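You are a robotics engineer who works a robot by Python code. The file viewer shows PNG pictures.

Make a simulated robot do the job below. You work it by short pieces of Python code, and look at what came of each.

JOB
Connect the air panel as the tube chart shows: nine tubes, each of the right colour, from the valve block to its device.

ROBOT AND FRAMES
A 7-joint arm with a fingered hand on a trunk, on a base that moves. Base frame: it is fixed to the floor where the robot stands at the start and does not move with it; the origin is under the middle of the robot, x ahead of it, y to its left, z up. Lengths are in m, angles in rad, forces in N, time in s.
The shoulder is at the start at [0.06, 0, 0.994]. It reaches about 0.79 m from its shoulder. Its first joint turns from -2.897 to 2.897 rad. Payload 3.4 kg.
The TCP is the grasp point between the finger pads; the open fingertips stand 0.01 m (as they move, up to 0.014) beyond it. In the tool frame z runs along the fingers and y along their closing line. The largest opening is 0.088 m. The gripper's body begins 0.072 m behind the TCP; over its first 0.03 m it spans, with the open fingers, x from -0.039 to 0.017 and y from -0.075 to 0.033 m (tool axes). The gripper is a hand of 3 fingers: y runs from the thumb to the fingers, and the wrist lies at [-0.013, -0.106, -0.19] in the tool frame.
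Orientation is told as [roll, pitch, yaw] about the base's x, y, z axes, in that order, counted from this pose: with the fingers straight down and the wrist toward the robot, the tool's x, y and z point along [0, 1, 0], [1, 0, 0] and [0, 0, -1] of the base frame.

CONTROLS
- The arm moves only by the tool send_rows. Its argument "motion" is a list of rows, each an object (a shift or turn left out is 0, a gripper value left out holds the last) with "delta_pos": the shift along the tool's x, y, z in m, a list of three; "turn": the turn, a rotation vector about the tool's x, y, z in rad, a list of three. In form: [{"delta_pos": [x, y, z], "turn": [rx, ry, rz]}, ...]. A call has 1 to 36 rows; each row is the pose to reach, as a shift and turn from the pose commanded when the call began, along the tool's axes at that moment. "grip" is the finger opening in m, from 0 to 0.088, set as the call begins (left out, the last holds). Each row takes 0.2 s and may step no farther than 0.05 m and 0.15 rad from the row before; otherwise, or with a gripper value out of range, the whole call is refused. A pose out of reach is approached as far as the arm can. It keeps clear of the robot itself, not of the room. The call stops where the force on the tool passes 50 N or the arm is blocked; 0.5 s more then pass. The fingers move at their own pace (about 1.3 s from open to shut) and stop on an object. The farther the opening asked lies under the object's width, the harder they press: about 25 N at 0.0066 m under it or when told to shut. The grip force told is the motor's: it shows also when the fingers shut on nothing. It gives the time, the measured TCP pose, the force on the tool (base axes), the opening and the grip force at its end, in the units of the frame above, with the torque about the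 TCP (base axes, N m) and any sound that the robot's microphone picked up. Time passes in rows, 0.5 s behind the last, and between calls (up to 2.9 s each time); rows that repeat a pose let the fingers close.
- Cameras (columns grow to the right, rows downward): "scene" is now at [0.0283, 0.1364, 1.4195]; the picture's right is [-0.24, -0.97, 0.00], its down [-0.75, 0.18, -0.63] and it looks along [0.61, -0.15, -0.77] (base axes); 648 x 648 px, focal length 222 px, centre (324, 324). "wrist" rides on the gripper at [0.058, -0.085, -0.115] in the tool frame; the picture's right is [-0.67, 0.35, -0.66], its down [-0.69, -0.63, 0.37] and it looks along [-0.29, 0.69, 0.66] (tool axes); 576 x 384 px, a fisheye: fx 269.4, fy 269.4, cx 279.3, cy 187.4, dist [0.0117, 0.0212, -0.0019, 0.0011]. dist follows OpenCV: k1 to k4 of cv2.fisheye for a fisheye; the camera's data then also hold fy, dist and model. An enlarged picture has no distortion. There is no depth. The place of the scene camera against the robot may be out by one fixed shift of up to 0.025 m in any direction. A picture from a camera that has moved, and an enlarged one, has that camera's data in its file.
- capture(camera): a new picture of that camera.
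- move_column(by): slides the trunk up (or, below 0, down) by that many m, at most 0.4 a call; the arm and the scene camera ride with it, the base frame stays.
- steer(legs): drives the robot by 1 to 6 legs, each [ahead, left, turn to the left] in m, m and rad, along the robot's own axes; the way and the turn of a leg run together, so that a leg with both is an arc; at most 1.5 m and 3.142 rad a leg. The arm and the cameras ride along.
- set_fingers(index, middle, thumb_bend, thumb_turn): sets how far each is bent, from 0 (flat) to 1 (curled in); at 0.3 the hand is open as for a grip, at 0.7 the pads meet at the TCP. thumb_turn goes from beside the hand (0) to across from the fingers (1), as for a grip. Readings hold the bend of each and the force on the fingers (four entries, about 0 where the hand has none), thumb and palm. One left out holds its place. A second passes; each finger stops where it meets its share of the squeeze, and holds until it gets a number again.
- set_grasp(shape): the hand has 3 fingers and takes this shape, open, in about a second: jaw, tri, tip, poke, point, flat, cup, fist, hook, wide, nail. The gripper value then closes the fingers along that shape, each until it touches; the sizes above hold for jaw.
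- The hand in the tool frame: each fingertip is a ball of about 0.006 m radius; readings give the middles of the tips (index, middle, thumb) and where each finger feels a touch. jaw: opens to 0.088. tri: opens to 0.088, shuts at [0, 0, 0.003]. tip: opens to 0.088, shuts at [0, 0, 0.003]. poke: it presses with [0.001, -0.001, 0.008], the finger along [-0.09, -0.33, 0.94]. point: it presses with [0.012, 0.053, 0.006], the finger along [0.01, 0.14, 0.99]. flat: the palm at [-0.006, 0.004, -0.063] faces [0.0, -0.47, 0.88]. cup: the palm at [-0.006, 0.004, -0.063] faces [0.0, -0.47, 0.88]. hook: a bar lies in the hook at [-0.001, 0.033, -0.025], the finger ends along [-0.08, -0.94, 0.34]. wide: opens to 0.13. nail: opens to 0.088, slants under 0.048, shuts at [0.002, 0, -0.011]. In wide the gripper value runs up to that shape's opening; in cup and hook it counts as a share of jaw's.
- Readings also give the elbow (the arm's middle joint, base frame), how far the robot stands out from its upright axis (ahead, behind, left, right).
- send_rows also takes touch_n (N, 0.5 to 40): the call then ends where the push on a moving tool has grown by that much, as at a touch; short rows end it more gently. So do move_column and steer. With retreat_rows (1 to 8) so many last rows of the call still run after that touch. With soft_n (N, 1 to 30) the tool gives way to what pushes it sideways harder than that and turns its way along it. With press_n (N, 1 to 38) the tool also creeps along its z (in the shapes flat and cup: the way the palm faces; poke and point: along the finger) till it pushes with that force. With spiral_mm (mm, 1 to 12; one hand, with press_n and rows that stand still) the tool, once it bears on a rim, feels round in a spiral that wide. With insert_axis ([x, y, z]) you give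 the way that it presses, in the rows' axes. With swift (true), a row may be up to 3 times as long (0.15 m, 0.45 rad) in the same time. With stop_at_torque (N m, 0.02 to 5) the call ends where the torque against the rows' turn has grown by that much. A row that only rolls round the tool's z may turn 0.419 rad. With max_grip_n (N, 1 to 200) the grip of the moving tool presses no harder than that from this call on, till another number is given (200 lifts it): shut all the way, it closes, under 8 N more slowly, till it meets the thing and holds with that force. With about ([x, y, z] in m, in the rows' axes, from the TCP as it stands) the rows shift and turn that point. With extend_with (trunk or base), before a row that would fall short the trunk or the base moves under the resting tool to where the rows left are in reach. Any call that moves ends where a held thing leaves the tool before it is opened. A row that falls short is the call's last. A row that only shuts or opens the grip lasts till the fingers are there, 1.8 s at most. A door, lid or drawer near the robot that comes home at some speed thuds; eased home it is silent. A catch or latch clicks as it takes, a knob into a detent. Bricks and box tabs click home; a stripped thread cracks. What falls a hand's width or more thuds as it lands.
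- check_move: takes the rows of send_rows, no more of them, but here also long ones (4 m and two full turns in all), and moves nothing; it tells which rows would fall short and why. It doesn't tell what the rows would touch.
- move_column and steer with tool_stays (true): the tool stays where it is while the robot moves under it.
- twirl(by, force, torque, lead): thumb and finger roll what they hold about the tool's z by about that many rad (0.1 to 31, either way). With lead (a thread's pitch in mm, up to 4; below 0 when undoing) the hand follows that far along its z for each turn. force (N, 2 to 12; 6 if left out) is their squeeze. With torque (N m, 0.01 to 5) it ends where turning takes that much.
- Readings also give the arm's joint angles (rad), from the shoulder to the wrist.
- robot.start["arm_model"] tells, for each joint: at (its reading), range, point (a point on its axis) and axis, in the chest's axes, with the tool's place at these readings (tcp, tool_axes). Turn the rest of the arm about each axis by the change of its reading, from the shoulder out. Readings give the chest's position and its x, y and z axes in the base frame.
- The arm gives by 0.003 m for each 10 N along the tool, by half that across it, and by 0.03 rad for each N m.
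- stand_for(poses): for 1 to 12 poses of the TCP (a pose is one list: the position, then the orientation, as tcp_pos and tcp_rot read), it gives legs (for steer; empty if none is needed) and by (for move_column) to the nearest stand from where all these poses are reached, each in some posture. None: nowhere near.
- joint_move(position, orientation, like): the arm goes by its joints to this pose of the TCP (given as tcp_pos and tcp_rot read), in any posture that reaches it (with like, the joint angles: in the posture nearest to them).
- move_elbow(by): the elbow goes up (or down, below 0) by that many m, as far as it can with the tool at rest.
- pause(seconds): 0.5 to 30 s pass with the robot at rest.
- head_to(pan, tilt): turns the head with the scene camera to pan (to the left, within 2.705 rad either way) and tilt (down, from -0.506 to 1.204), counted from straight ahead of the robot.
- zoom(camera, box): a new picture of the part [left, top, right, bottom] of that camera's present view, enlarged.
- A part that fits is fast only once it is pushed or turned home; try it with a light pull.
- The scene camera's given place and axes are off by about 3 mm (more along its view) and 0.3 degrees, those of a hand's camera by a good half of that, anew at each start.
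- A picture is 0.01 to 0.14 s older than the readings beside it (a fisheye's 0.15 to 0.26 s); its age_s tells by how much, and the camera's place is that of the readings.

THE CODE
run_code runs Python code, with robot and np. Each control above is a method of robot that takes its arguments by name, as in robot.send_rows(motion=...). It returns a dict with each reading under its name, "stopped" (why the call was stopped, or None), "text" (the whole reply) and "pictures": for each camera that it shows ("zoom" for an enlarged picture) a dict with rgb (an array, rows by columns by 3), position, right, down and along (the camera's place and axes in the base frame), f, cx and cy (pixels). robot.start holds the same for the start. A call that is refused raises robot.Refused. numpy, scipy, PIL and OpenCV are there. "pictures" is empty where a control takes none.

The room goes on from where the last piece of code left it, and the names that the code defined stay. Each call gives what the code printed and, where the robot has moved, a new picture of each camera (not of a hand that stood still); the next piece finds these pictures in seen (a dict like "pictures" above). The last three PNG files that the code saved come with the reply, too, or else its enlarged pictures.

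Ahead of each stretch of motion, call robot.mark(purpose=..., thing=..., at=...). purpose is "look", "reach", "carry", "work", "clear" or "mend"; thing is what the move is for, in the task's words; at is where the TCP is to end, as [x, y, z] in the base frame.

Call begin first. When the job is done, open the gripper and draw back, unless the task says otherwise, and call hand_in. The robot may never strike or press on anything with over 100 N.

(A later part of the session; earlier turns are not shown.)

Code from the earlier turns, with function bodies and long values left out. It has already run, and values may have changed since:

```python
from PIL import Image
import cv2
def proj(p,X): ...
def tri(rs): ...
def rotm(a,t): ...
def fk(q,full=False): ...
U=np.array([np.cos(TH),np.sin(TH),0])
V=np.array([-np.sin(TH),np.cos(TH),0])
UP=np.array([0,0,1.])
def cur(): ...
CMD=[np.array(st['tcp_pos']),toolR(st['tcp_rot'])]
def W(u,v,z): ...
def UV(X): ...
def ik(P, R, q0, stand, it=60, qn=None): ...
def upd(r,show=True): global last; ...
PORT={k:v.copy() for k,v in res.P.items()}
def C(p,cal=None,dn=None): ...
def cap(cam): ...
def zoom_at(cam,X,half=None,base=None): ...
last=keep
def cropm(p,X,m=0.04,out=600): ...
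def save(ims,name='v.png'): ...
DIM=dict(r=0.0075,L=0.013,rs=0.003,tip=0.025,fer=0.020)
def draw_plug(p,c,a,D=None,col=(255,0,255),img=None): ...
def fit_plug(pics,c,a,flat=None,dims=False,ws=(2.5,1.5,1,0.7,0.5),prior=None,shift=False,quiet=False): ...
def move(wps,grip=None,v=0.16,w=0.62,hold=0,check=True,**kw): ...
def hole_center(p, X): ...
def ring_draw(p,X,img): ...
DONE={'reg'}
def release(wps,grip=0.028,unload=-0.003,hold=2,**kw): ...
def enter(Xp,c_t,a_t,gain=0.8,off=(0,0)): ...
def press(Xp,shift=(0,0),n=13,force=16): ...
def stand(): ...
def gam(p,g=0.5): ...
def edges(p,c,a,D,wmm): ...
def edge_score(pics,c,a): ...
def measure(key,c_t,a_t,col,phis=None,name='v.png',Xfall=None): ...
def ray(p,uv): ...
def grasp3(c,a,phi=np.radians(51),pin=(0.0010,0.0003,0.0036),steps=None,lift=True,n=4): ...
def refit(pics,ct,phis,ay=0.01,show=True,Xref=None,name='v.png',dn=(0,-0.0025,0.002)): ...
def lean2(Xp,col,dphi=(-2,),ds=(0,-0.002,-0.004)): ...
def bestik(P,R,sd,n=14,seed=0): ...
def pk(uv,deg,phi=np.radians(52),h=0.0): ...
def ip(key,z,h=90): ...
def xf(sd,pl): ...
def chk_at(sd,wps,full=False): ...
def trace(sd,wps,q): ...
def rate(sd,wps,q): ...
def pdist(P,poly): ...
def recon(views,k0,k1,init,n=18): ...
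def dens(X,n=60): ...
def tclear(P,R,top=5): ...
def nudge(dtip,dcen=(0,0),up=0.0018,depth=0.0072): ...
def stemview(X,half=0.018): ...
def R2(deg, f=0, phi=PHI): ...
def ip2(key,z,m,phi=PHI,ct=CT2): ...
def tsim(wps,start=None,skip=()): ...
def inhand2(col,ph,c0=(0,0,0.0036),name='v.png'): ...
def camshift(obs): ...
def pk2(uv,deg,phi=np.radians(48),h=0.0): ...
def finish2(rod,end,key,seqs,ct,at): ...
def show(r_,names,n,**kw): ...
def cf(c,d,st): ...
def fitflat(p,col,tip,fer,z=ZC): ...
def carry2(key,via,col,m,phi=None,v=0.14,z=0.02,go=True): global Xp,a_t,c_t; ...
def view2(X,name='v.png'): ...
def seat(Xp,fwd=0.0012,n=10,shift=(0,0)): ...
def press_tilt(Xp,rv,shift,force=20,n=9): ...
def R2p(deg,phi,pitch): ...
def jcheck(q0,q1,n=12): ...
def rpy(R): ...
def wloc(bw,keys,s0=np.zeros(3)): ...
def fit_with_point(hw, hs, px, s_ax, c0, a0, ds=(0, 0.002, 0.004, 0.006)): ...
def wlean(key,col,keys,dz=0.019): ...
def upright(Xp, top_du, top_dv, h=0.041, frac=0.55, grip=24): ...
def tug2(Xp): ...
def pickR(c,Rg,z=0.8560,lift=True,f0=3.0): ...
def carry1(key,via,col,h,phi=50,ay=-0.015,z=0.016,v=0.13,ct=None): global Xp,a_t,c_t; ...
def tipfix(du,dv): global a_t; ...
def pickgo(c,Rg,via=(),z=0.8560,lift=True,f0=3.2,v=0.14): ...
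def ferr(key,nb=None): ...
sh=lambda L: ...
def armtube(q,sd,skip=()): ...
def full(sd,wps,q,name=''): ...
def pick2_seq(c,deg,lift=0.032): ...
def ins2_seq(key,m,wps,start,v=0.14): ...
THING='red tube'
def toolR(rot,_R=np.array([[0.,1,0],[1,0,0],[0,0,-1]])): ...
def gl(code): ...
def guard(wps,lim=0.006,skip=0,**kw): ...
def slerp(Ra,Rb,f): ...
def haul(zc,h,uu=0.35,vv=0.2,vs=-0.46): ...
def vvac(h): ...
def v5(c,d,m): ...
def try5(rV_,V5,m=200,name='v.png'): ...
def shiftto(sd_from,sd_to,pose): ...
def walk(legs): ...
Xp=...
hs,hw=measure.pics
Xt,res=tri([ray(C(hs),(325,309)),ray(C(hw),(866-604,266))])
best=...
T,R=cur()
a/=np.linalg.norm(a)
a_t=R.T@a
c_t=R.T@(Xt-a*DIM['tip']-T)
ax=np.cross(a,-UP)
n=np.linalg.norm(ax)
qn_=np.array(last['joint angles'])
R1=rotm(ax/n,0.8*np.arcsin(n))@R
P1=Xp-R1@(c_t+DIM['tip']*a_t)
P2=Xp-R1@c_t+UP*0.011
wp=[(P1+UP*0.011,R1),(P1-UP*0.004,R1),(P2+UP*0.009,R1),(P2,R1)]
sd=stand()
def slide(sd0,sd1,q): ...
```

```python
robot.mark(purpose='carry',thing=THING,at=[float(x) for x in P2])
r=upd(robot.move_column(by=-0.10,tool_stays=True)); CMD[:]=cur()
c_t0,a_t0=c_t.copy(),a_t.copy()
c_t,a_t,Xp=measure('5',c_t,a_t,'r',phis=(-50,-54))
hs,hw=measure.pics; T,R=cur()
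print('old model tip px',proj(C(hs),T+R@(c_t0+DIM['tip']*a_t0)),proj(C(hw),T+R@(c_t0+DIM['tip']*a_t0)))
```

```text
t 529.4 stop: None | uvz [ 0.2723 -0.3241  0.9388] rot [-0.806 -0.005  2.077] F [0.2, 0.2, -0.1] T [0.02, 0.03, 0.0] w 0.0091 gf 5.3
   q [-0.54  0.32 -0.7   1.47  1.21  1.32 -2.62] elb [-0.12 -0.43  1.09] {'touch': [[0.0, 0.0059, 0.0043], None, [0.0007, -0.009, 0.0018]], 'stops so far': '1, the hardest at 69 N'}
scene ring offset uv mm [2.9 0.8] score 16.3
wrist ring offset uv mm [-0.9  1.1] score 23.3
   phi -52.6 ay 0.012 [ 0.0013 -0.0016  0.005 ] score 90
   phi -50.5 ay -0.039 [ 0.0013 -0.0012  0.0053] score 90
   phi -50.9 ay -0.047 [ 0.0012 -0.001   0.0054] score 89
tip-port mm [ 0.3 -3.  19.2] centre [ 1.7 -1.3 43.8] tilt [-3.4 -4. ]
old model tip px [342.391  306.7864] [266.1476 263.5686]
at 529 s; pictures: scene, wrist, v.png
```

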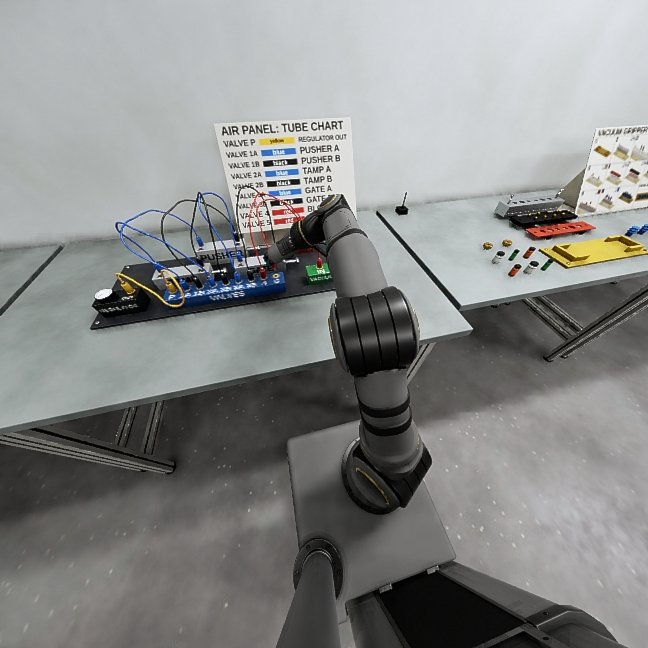

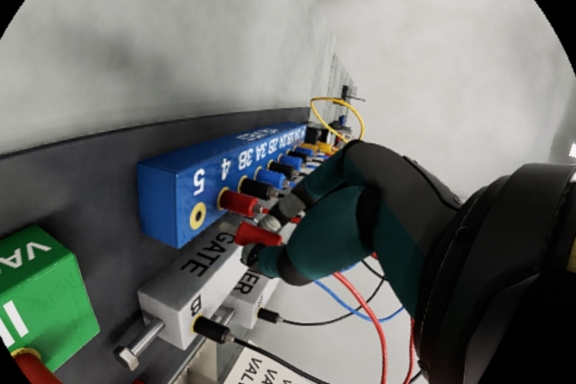

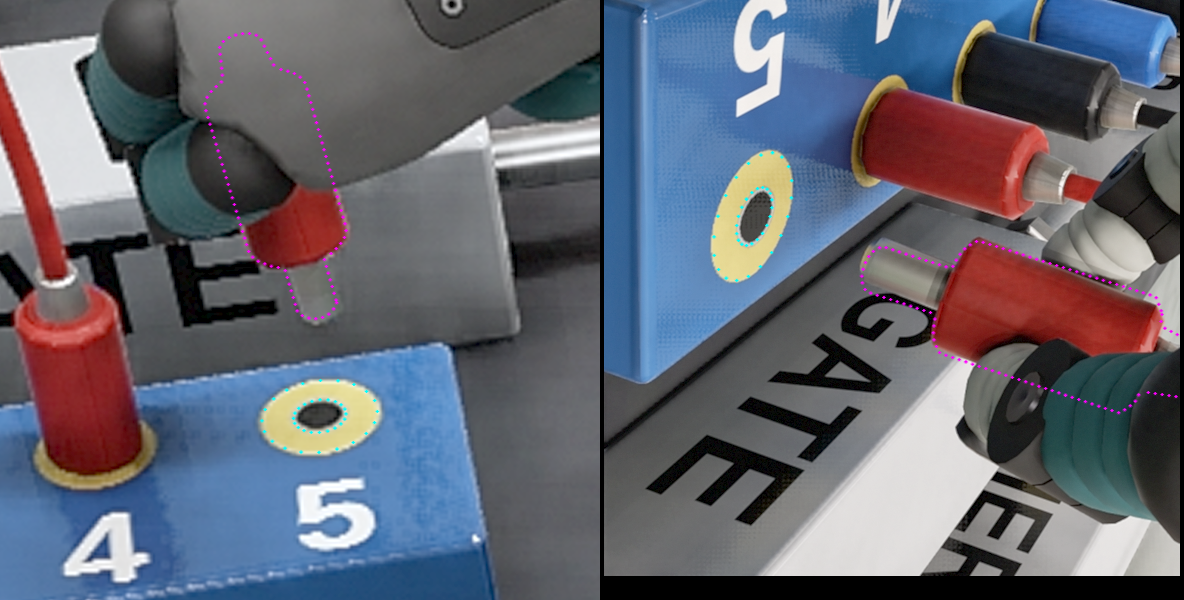

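```python
Xt,res=tri([ray(C(hs),(319,313)),ray(C(hw),(871-604,261))]); print('tip-port',np.round((UV(Xt)-UV(Xp))*1000,1),res)
a0=R@a_t0; o_=fit_with_point(hw,hs,np.array([319,313]),DIM['tip'],Xt-a0*DIM['tip'],a0,ds=(-0.001,0,0.001))
_,c1,a1=min(o_,key=lambda t:t[0])
save([ring_draw(p,Xp,draw_plug(gam(p,0.7),c1,a1)) for p in (hs,hw)],'v.png')
```

```text
tip-port [-0.8 -3.1 19.3] [np.float64(3.7681627178384253e-05), np.float64(3.768162717858595e-05)]
-0.001 px [-3.5  0.1] score 62 c_t [ 0.0014 -0.0018  0.0048] tip [-1.1 -2.6 19.6] tilt [-5.9 -0.9]
0.000 px [-6.   0.6] score 59 c_t [ 0.0011 -0.0013  0.0054] tip [-0.8 -2.2 19.4] tilt [-6.3 -1.7]
0.001 px [-9.7  1.3] score 57 c_t [ 0.0009 -0.0008  0.0061] tip [-0.4 -1.6 19.1] tilt [-6.5 -2. ]
at 529 s; pictures: v.png
```

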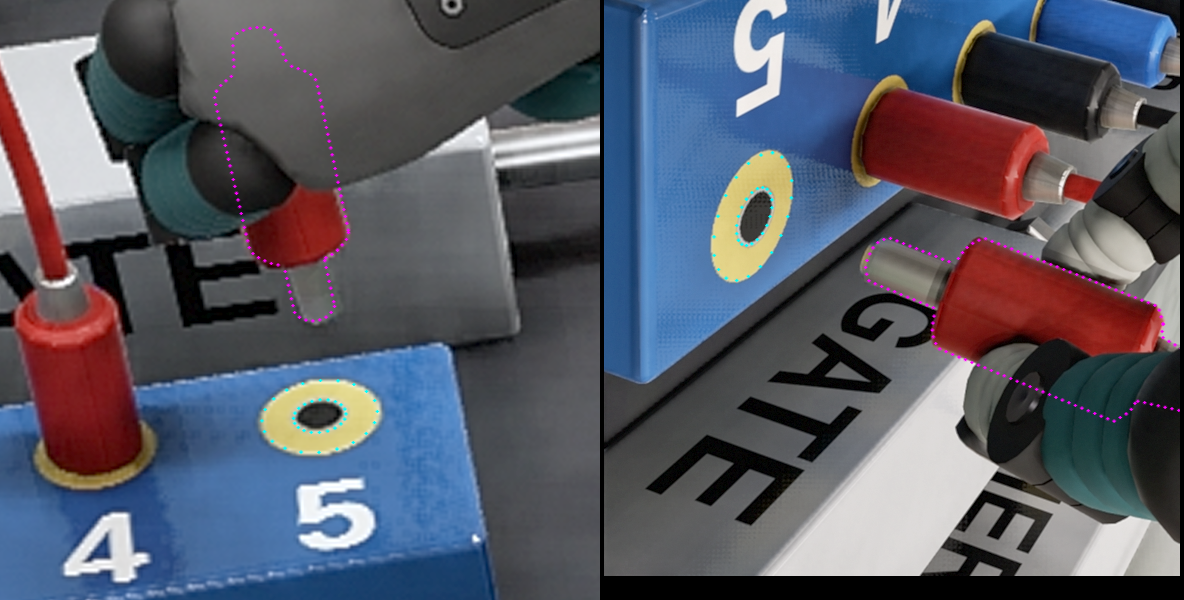

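```python
T,R=cur(); a=np.tan(np.radians(-6.0))*U+np.tan(np.radians(-3.4))*V-UP; a/=np.linalg.norm(a); tip_=Xp-0.0009*U-0.0031*V+0.0192*UP
a_t=R.T@a; c_t=R.T@(tip_-a*DIM['tip']-T); print(c_t,a_t)
r=enter(Xp,c_t,a_t,gain=0.8)
_=view2(Xp)
```

```text
[ 0.0014 -0.0014  0.0054] [ 0.7987 -0.0189  0.6014]
t 532.5 stop: stopped in row 12: the force on the tool changed by as much as was asked; the commanded pose now lies on the row's line, as far along as the tool got | uvz [ 0.2706 -0.3213  0.9158] rot [-0.896 -0.021  2.08 ] F [-0.2, 2.1, 3.4] T [0.0, 0.01, 0.02] w 0.009 gf 10.5
   q [-0.53  0.28 -0.67  1.63  1.3   1.24 -2.81] elb [-0.12 -0.43  1.09] {'touch': [[0.0022, 0.0054, 0.0044], None, [-0.0001, -0.009, 0.0019]], "joints allow a turn about the tool's z of": [1.571, -2.094], 'stops so far': '1, the hardest at 69 N', 'stopped in row 12': "the force on the tool changed by as much as was asked; the commanded pose now lies on the row's line, as far along as the tool got"}
tip mm [-0.4  1.2 -3.7] [10.9, 0.0, 0.0, 0.0, 9.5, 0.0]
at 533 s; pictures: scene, wrist, v.png
```

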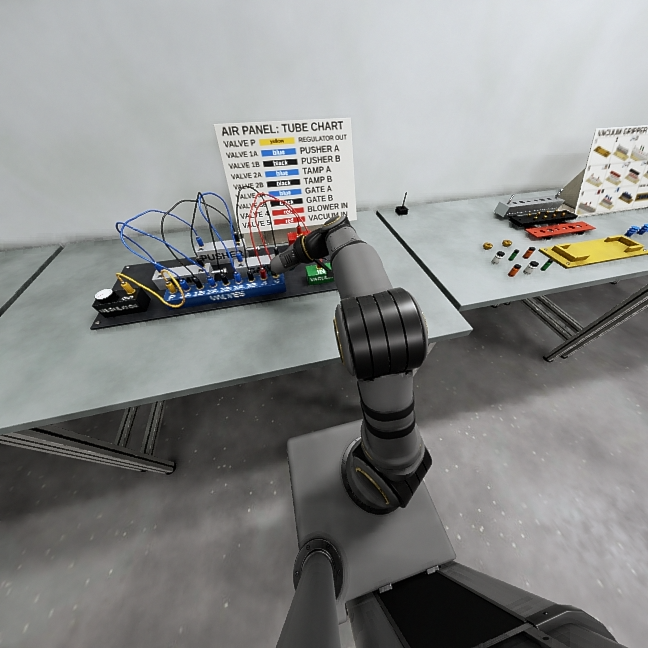

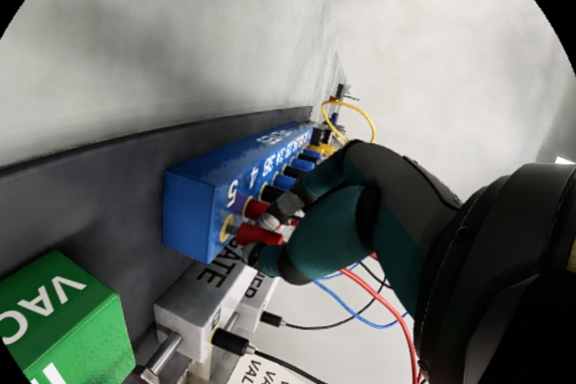

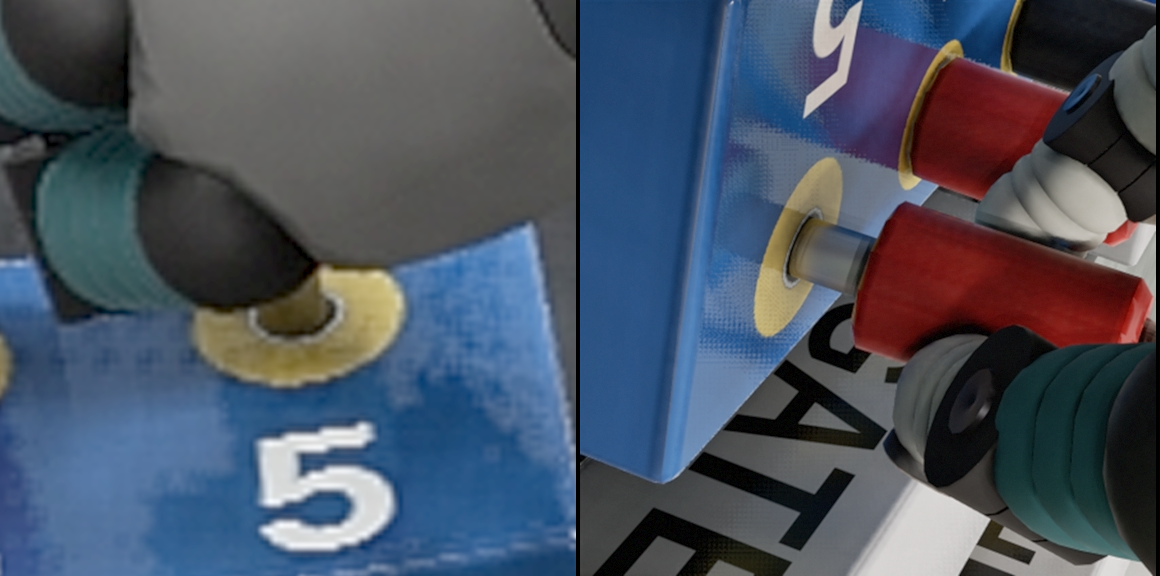

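```python
bw=cap('wrist'); w=zoom_at('wrist',Xp+UP*0.014,50,bw); w['fing']=True; w['col']='r'; Xo,sc=hole_center(w,Xp); print(np.round((UV(Xo)-UV(Xp))*1000,1),sc)
best=[]
for d in (0.020,0.022,0.024):
    c1,a1=fit_plug([w],Xo+UP*d,-UP,prior=(0.001,0.08),quiet=True,ws=(2,1.2,0.7,0.5)); best.append((edge_score([w],c1,a1),c1,a1))
    print('centre-port',np.round((UV(c1)-UV(Xo))*1000,1),'tip',np.round((UV(c1+a1*DIM['tip'])-UV(Xo))*1000,1),'tilt',np.round(np.degrees([a1@U,a1@V]),1),'%.0f'%best[-1][0])
_,c1,a1=max(best,key=lambda t:t[0])
q=cropm(zoom_at('scene',Xp,54,cap('scene')),Xp+UP*0.03,0.05,576)
save([gam(q,0.7),ring_draw(w,Xo,draw_plug(gam(w,0.7),c1,a1))])
```

```text
[-0.2 -1.3  0. ] 10.837192
centre-port [ 0.1  0.9 21.2] tip [ 1.2  2.1 -3.4] tilt [2.6 2.7] 93
centre-port [-0.   0.7 21.3] tip [ 1.1  1.9 -3.3] tilt [2.6 2.8] 93
centre-port [-0.2  0.4 24.1] tip [ 0.4  0.9 -0.6] tilt [1.3 1. ] 72
at 533 s; pictures: v.png
```

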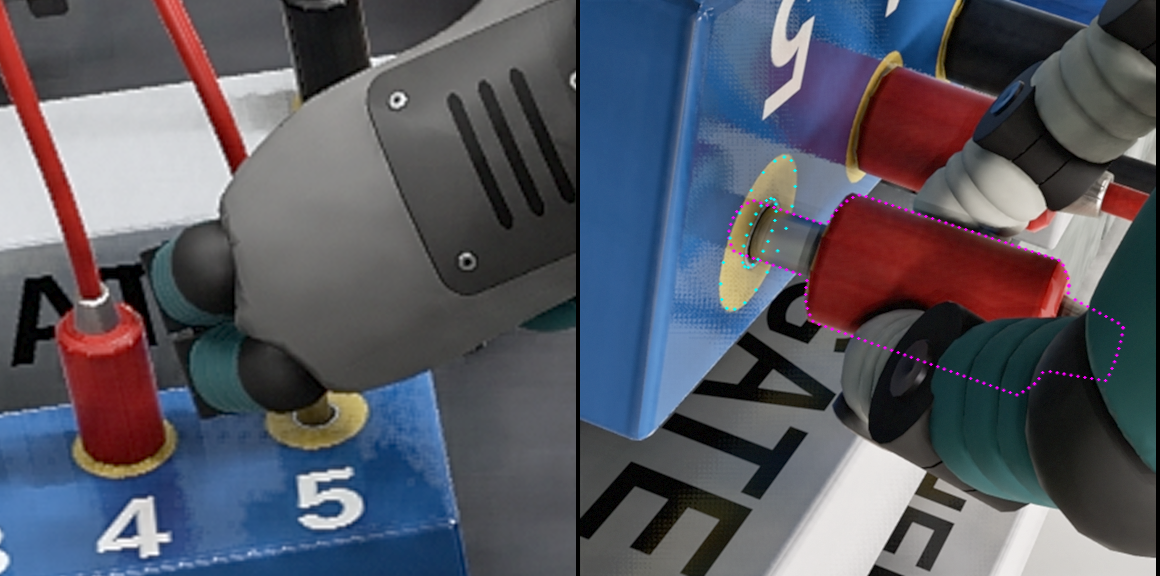

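```python
r=press(Xp,shift=(0.0,-0.0004),n=11,force=17)
print(r.get('heard'))
if 'heard' in r: rt=tug2(Xp)
_=view2(Xp)
```

```text
t 535.2 stop: None | uvz [ 0.2689 -0.3217  0.9051] rot [-0.905 -0.019  2.079] F [0.3, 0.9, 14.6] T [0.02, -0.01, 0.01] w 0.007 gf 24.0
   q [-0.52  0.28 -0.66  1.66  1.32  1.22 -2.86] elb [-0.12 -0.43  1.09] {'mean force': [-0.52, 0.72, 10.9], 'touch': [[0.0014, 0.0059, 0.0028], None, [-0.0014, -0.0075, 0.0023]], "joints allow a turn about the tool's z of": [1.571, -2.094], 'heard': 'snap', 'stops so far': '1, the hardest at 69 N'}
tip mm [ -1.8   0.8 -14.4] [23.6, 0.0, 0.1, 0.0, 24.0, 0.0]
snap
t 536.4 stop: None | uvz [ 0.2726 -0.3221  0.9098] rot [-0.893 -0.018  2.079] F [0.9, -1.7, -7.1] T [-0.03, 0.01, -0.01] w 0.007 gf 24.2
   q [-0.52  0.29 -0.66  1.64  1.3   1.23 -2.83] elb [-0.12 -0.43  1.09] {'touch': [[0.0007, 0.0049, 0.0031], None, [0.0025, -0.0091, 0.0021]], "joints allow a turn about the tool's z of": [1.571, -2.094], 'stops so far': '1, the hardest at 69 N'}
tip mm [ 1.6  0.2 -9.7] [19.8, 0.1, 0.0, 0.1, 21.8, 0.0]
at 537 s; pictures: scene, wrist, v.png
```

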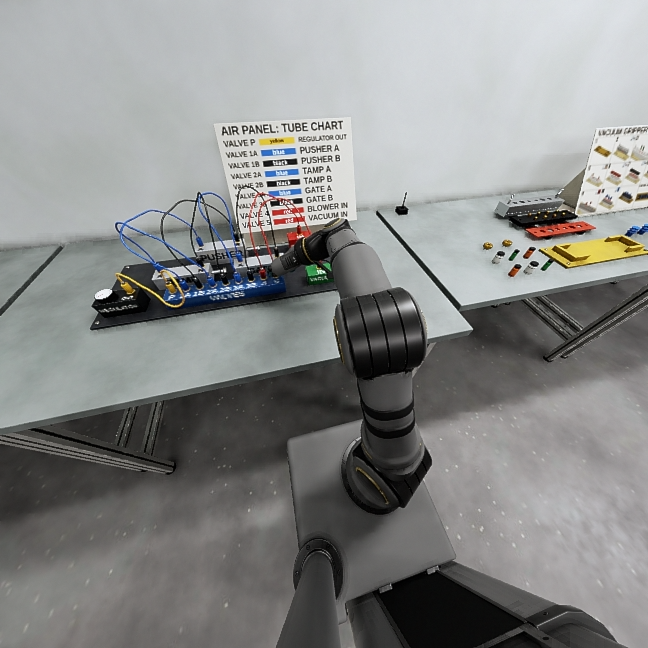

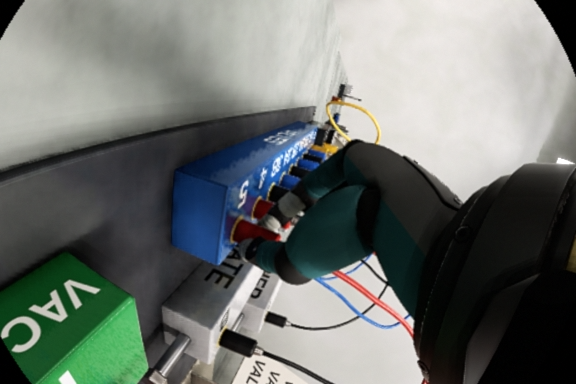

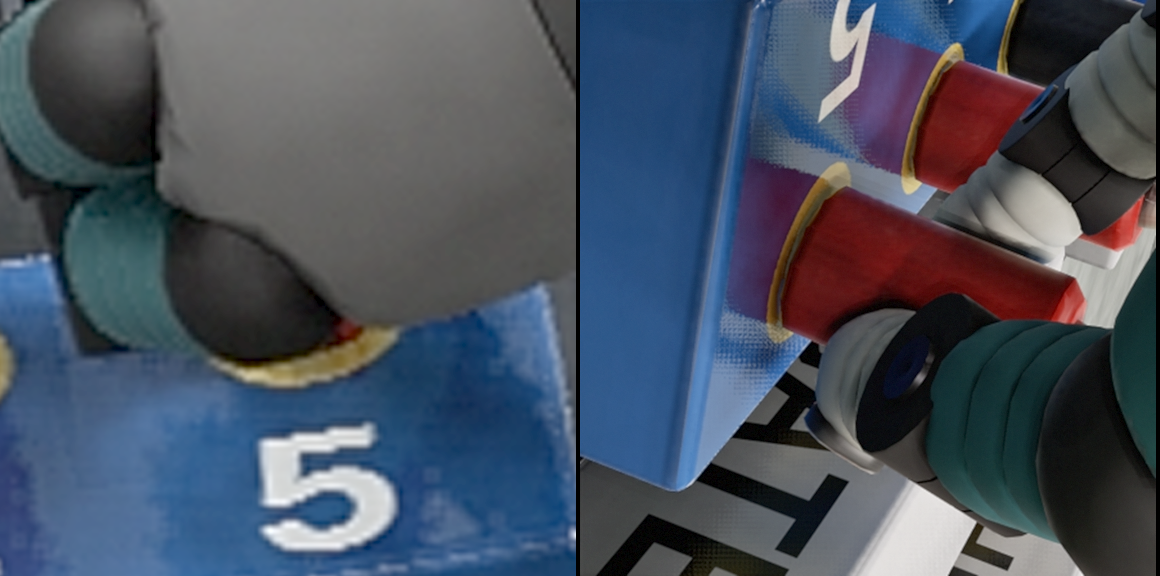

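```python
DONE.add('5')
r=release(None,grip=0.026,unload=-0.002)
T,R=cur(); Re=rotm(UP,-0.35)@R
wE=[(W(0.195,-0.365,0.99),R),(W(0.14,-0.52,1.02),Re)]
full(stand(),wE,np.array(last['joint angles']),'clear')
if guard(wE):
    robot.mark(purpose='clear',thing=THING,at=[float(x) for x in wE[-1][0]])
    r=move(wE,grip=0.06,hold=1)
bs=cap('scene')
za=zoom_at('scene',W(0.33,-0.2,0.95),135,bs); zb=zoom_at('scene',W(0.275,-0.12,0.9),62,bs); zc=zoom_at('scene',W(0.30,-0.34,0.92),72,bs)
save([za,zb,zc],'v.png')
```

```text
t 538.5 stop: None | uvz [ 0.245  -0.3336  0.945 ] rot [-0.897 -0.017  2.079] F [-0.3, 0.1, -0.3] T [-0.02, 0.02, -0.02] w 0.0246 gf 0.1
   q [-0.55  0.14 -0.67  1.68  1.19  1.24 -2.75] elb [-0.15 -0.45  1.1 ] {"joints allow a turn about the tool's z of": [1.571, -0.698], 'stops so far': '1, the hardest at 69 N'}
clear   n11 err 0.000 marg 0.26(q7) dq 0.11 q4 1.68..1.85 [-0.36 -0.4  -0.77  1.82  0.75  1.26 -2.45] [('thumb-plug5', 44), ('index-plug5', 47)] [('index-r1', 53), ('mid-r1', 64)] arm 207 r1
   guard 68 mm plug5
11 rows: every row is in reach
t 541.1 stop: None | uvz [ 0.1395 -0.5207  1.0206] rot [-0.896 -0.021  1.729] F [-0.3, -0.3, -0.1] T [0.01, -0.03, 0.03] w 0.0634 gf 0.0
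   q [-0.35 -0.38 -0.77  1.82  0.76  1.28 -2.46] elb [-0.28 -0.51  1.1 ] {"joints allow a turn about the tool's z of": [0.524, -2.094], 'stops so far': '1, the hardest at 69 N'}
   err mm [-0.4 -0.7  0.6] rad 0.0041
at 541 s; pictures: scene, wrist, v.png
```

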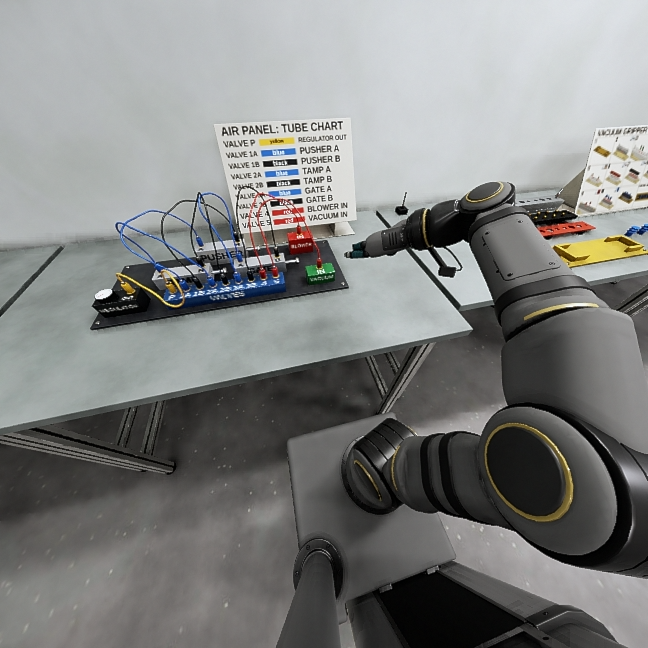

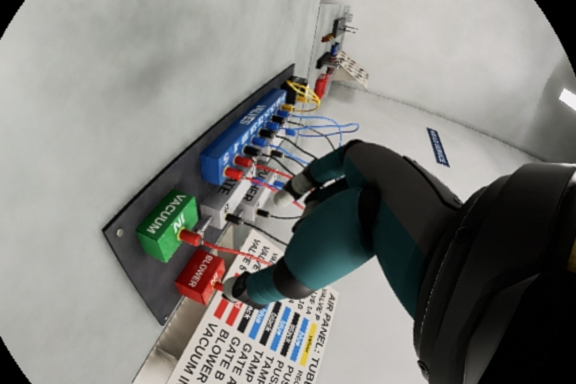

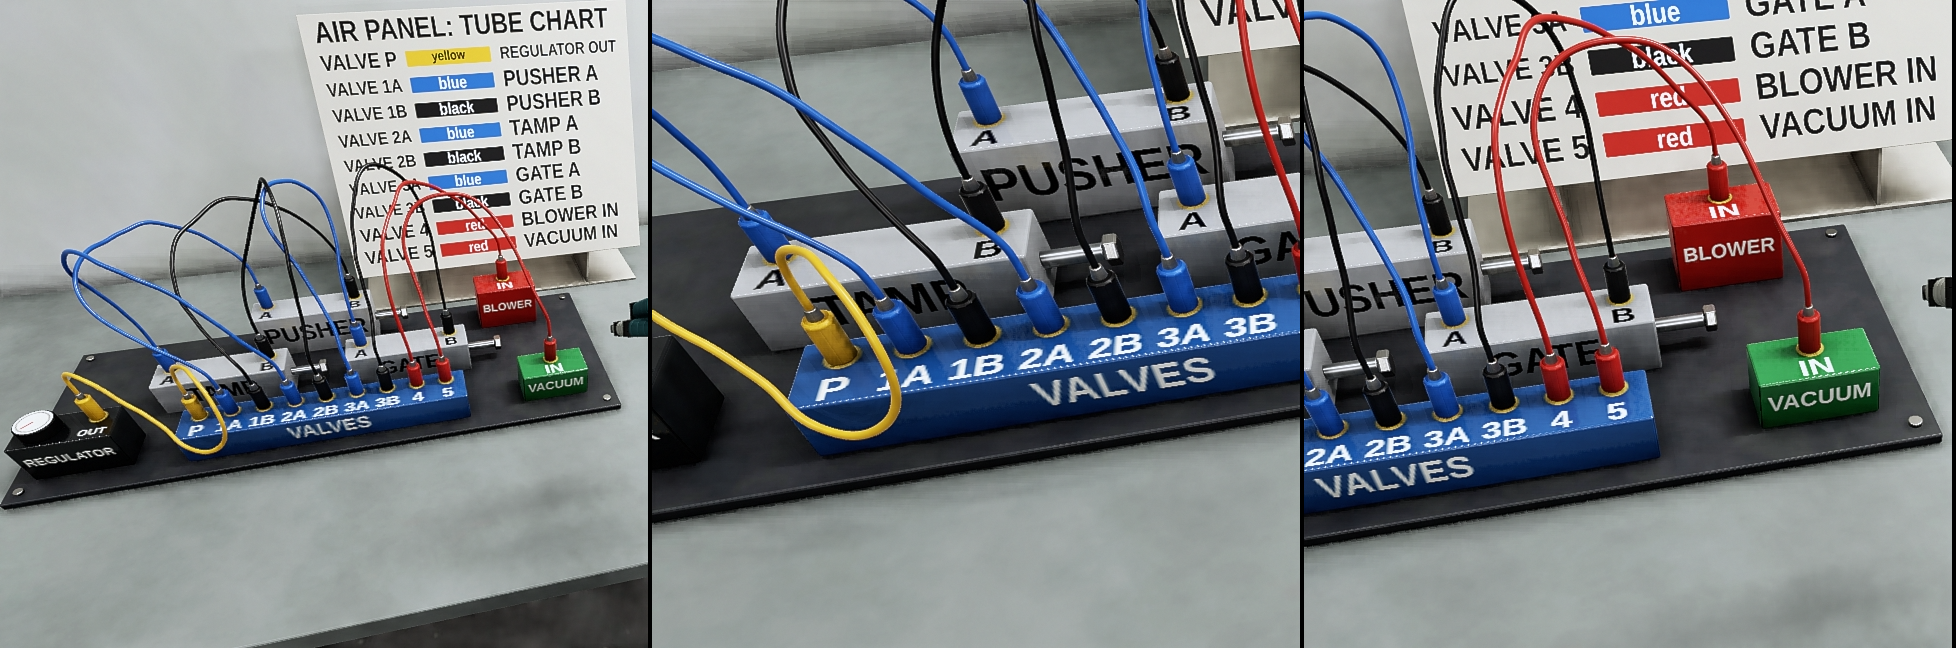

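```python
keys=['P','1A','1B','2A','2B','3A','3B','4','5','reg','pA','pB','tA','tB','gA','gB','bl','vac']; ims=[]
bs=cap('scene')
for k in keys:
    X=PORT[k]+0.0029*U+0.0008*V; q=cropm(zoom_at('scene',X,54,bs),X+UP*0.015,0.026,215); im=gam(q,0.7)['rgb'].copy()
    p=proj(C(q),X+UP*0.0328); cv2.circle(im,(int(p[0]),int(p[1])),2,(0,255,0),-1); cv2.putText(im,k,(4,18),0,0.6,(255,0,255),2); ims.append(im)
Image.fromarray(np.vstack([np.hstack(ims[:9]),np.hstack(ims[9:])])).save('v.png')
```

```text
at 541 s; pictures: v.png
```

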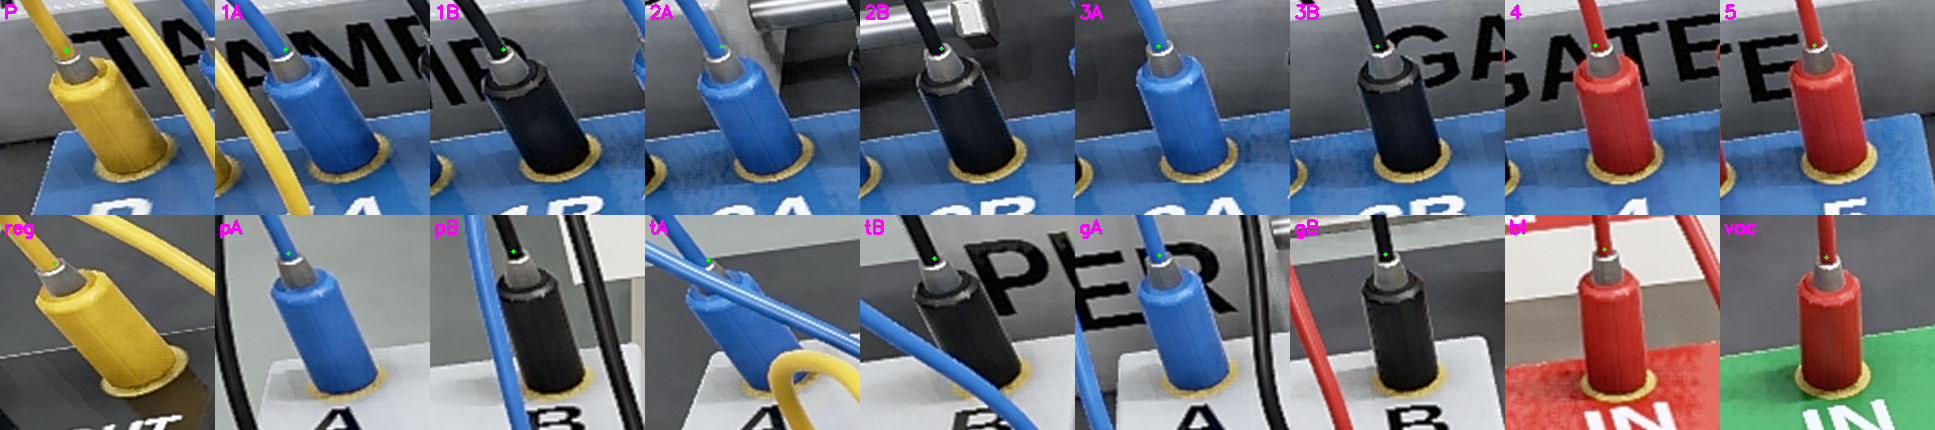

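Request:
hand_in()

```text
Handed in.
```

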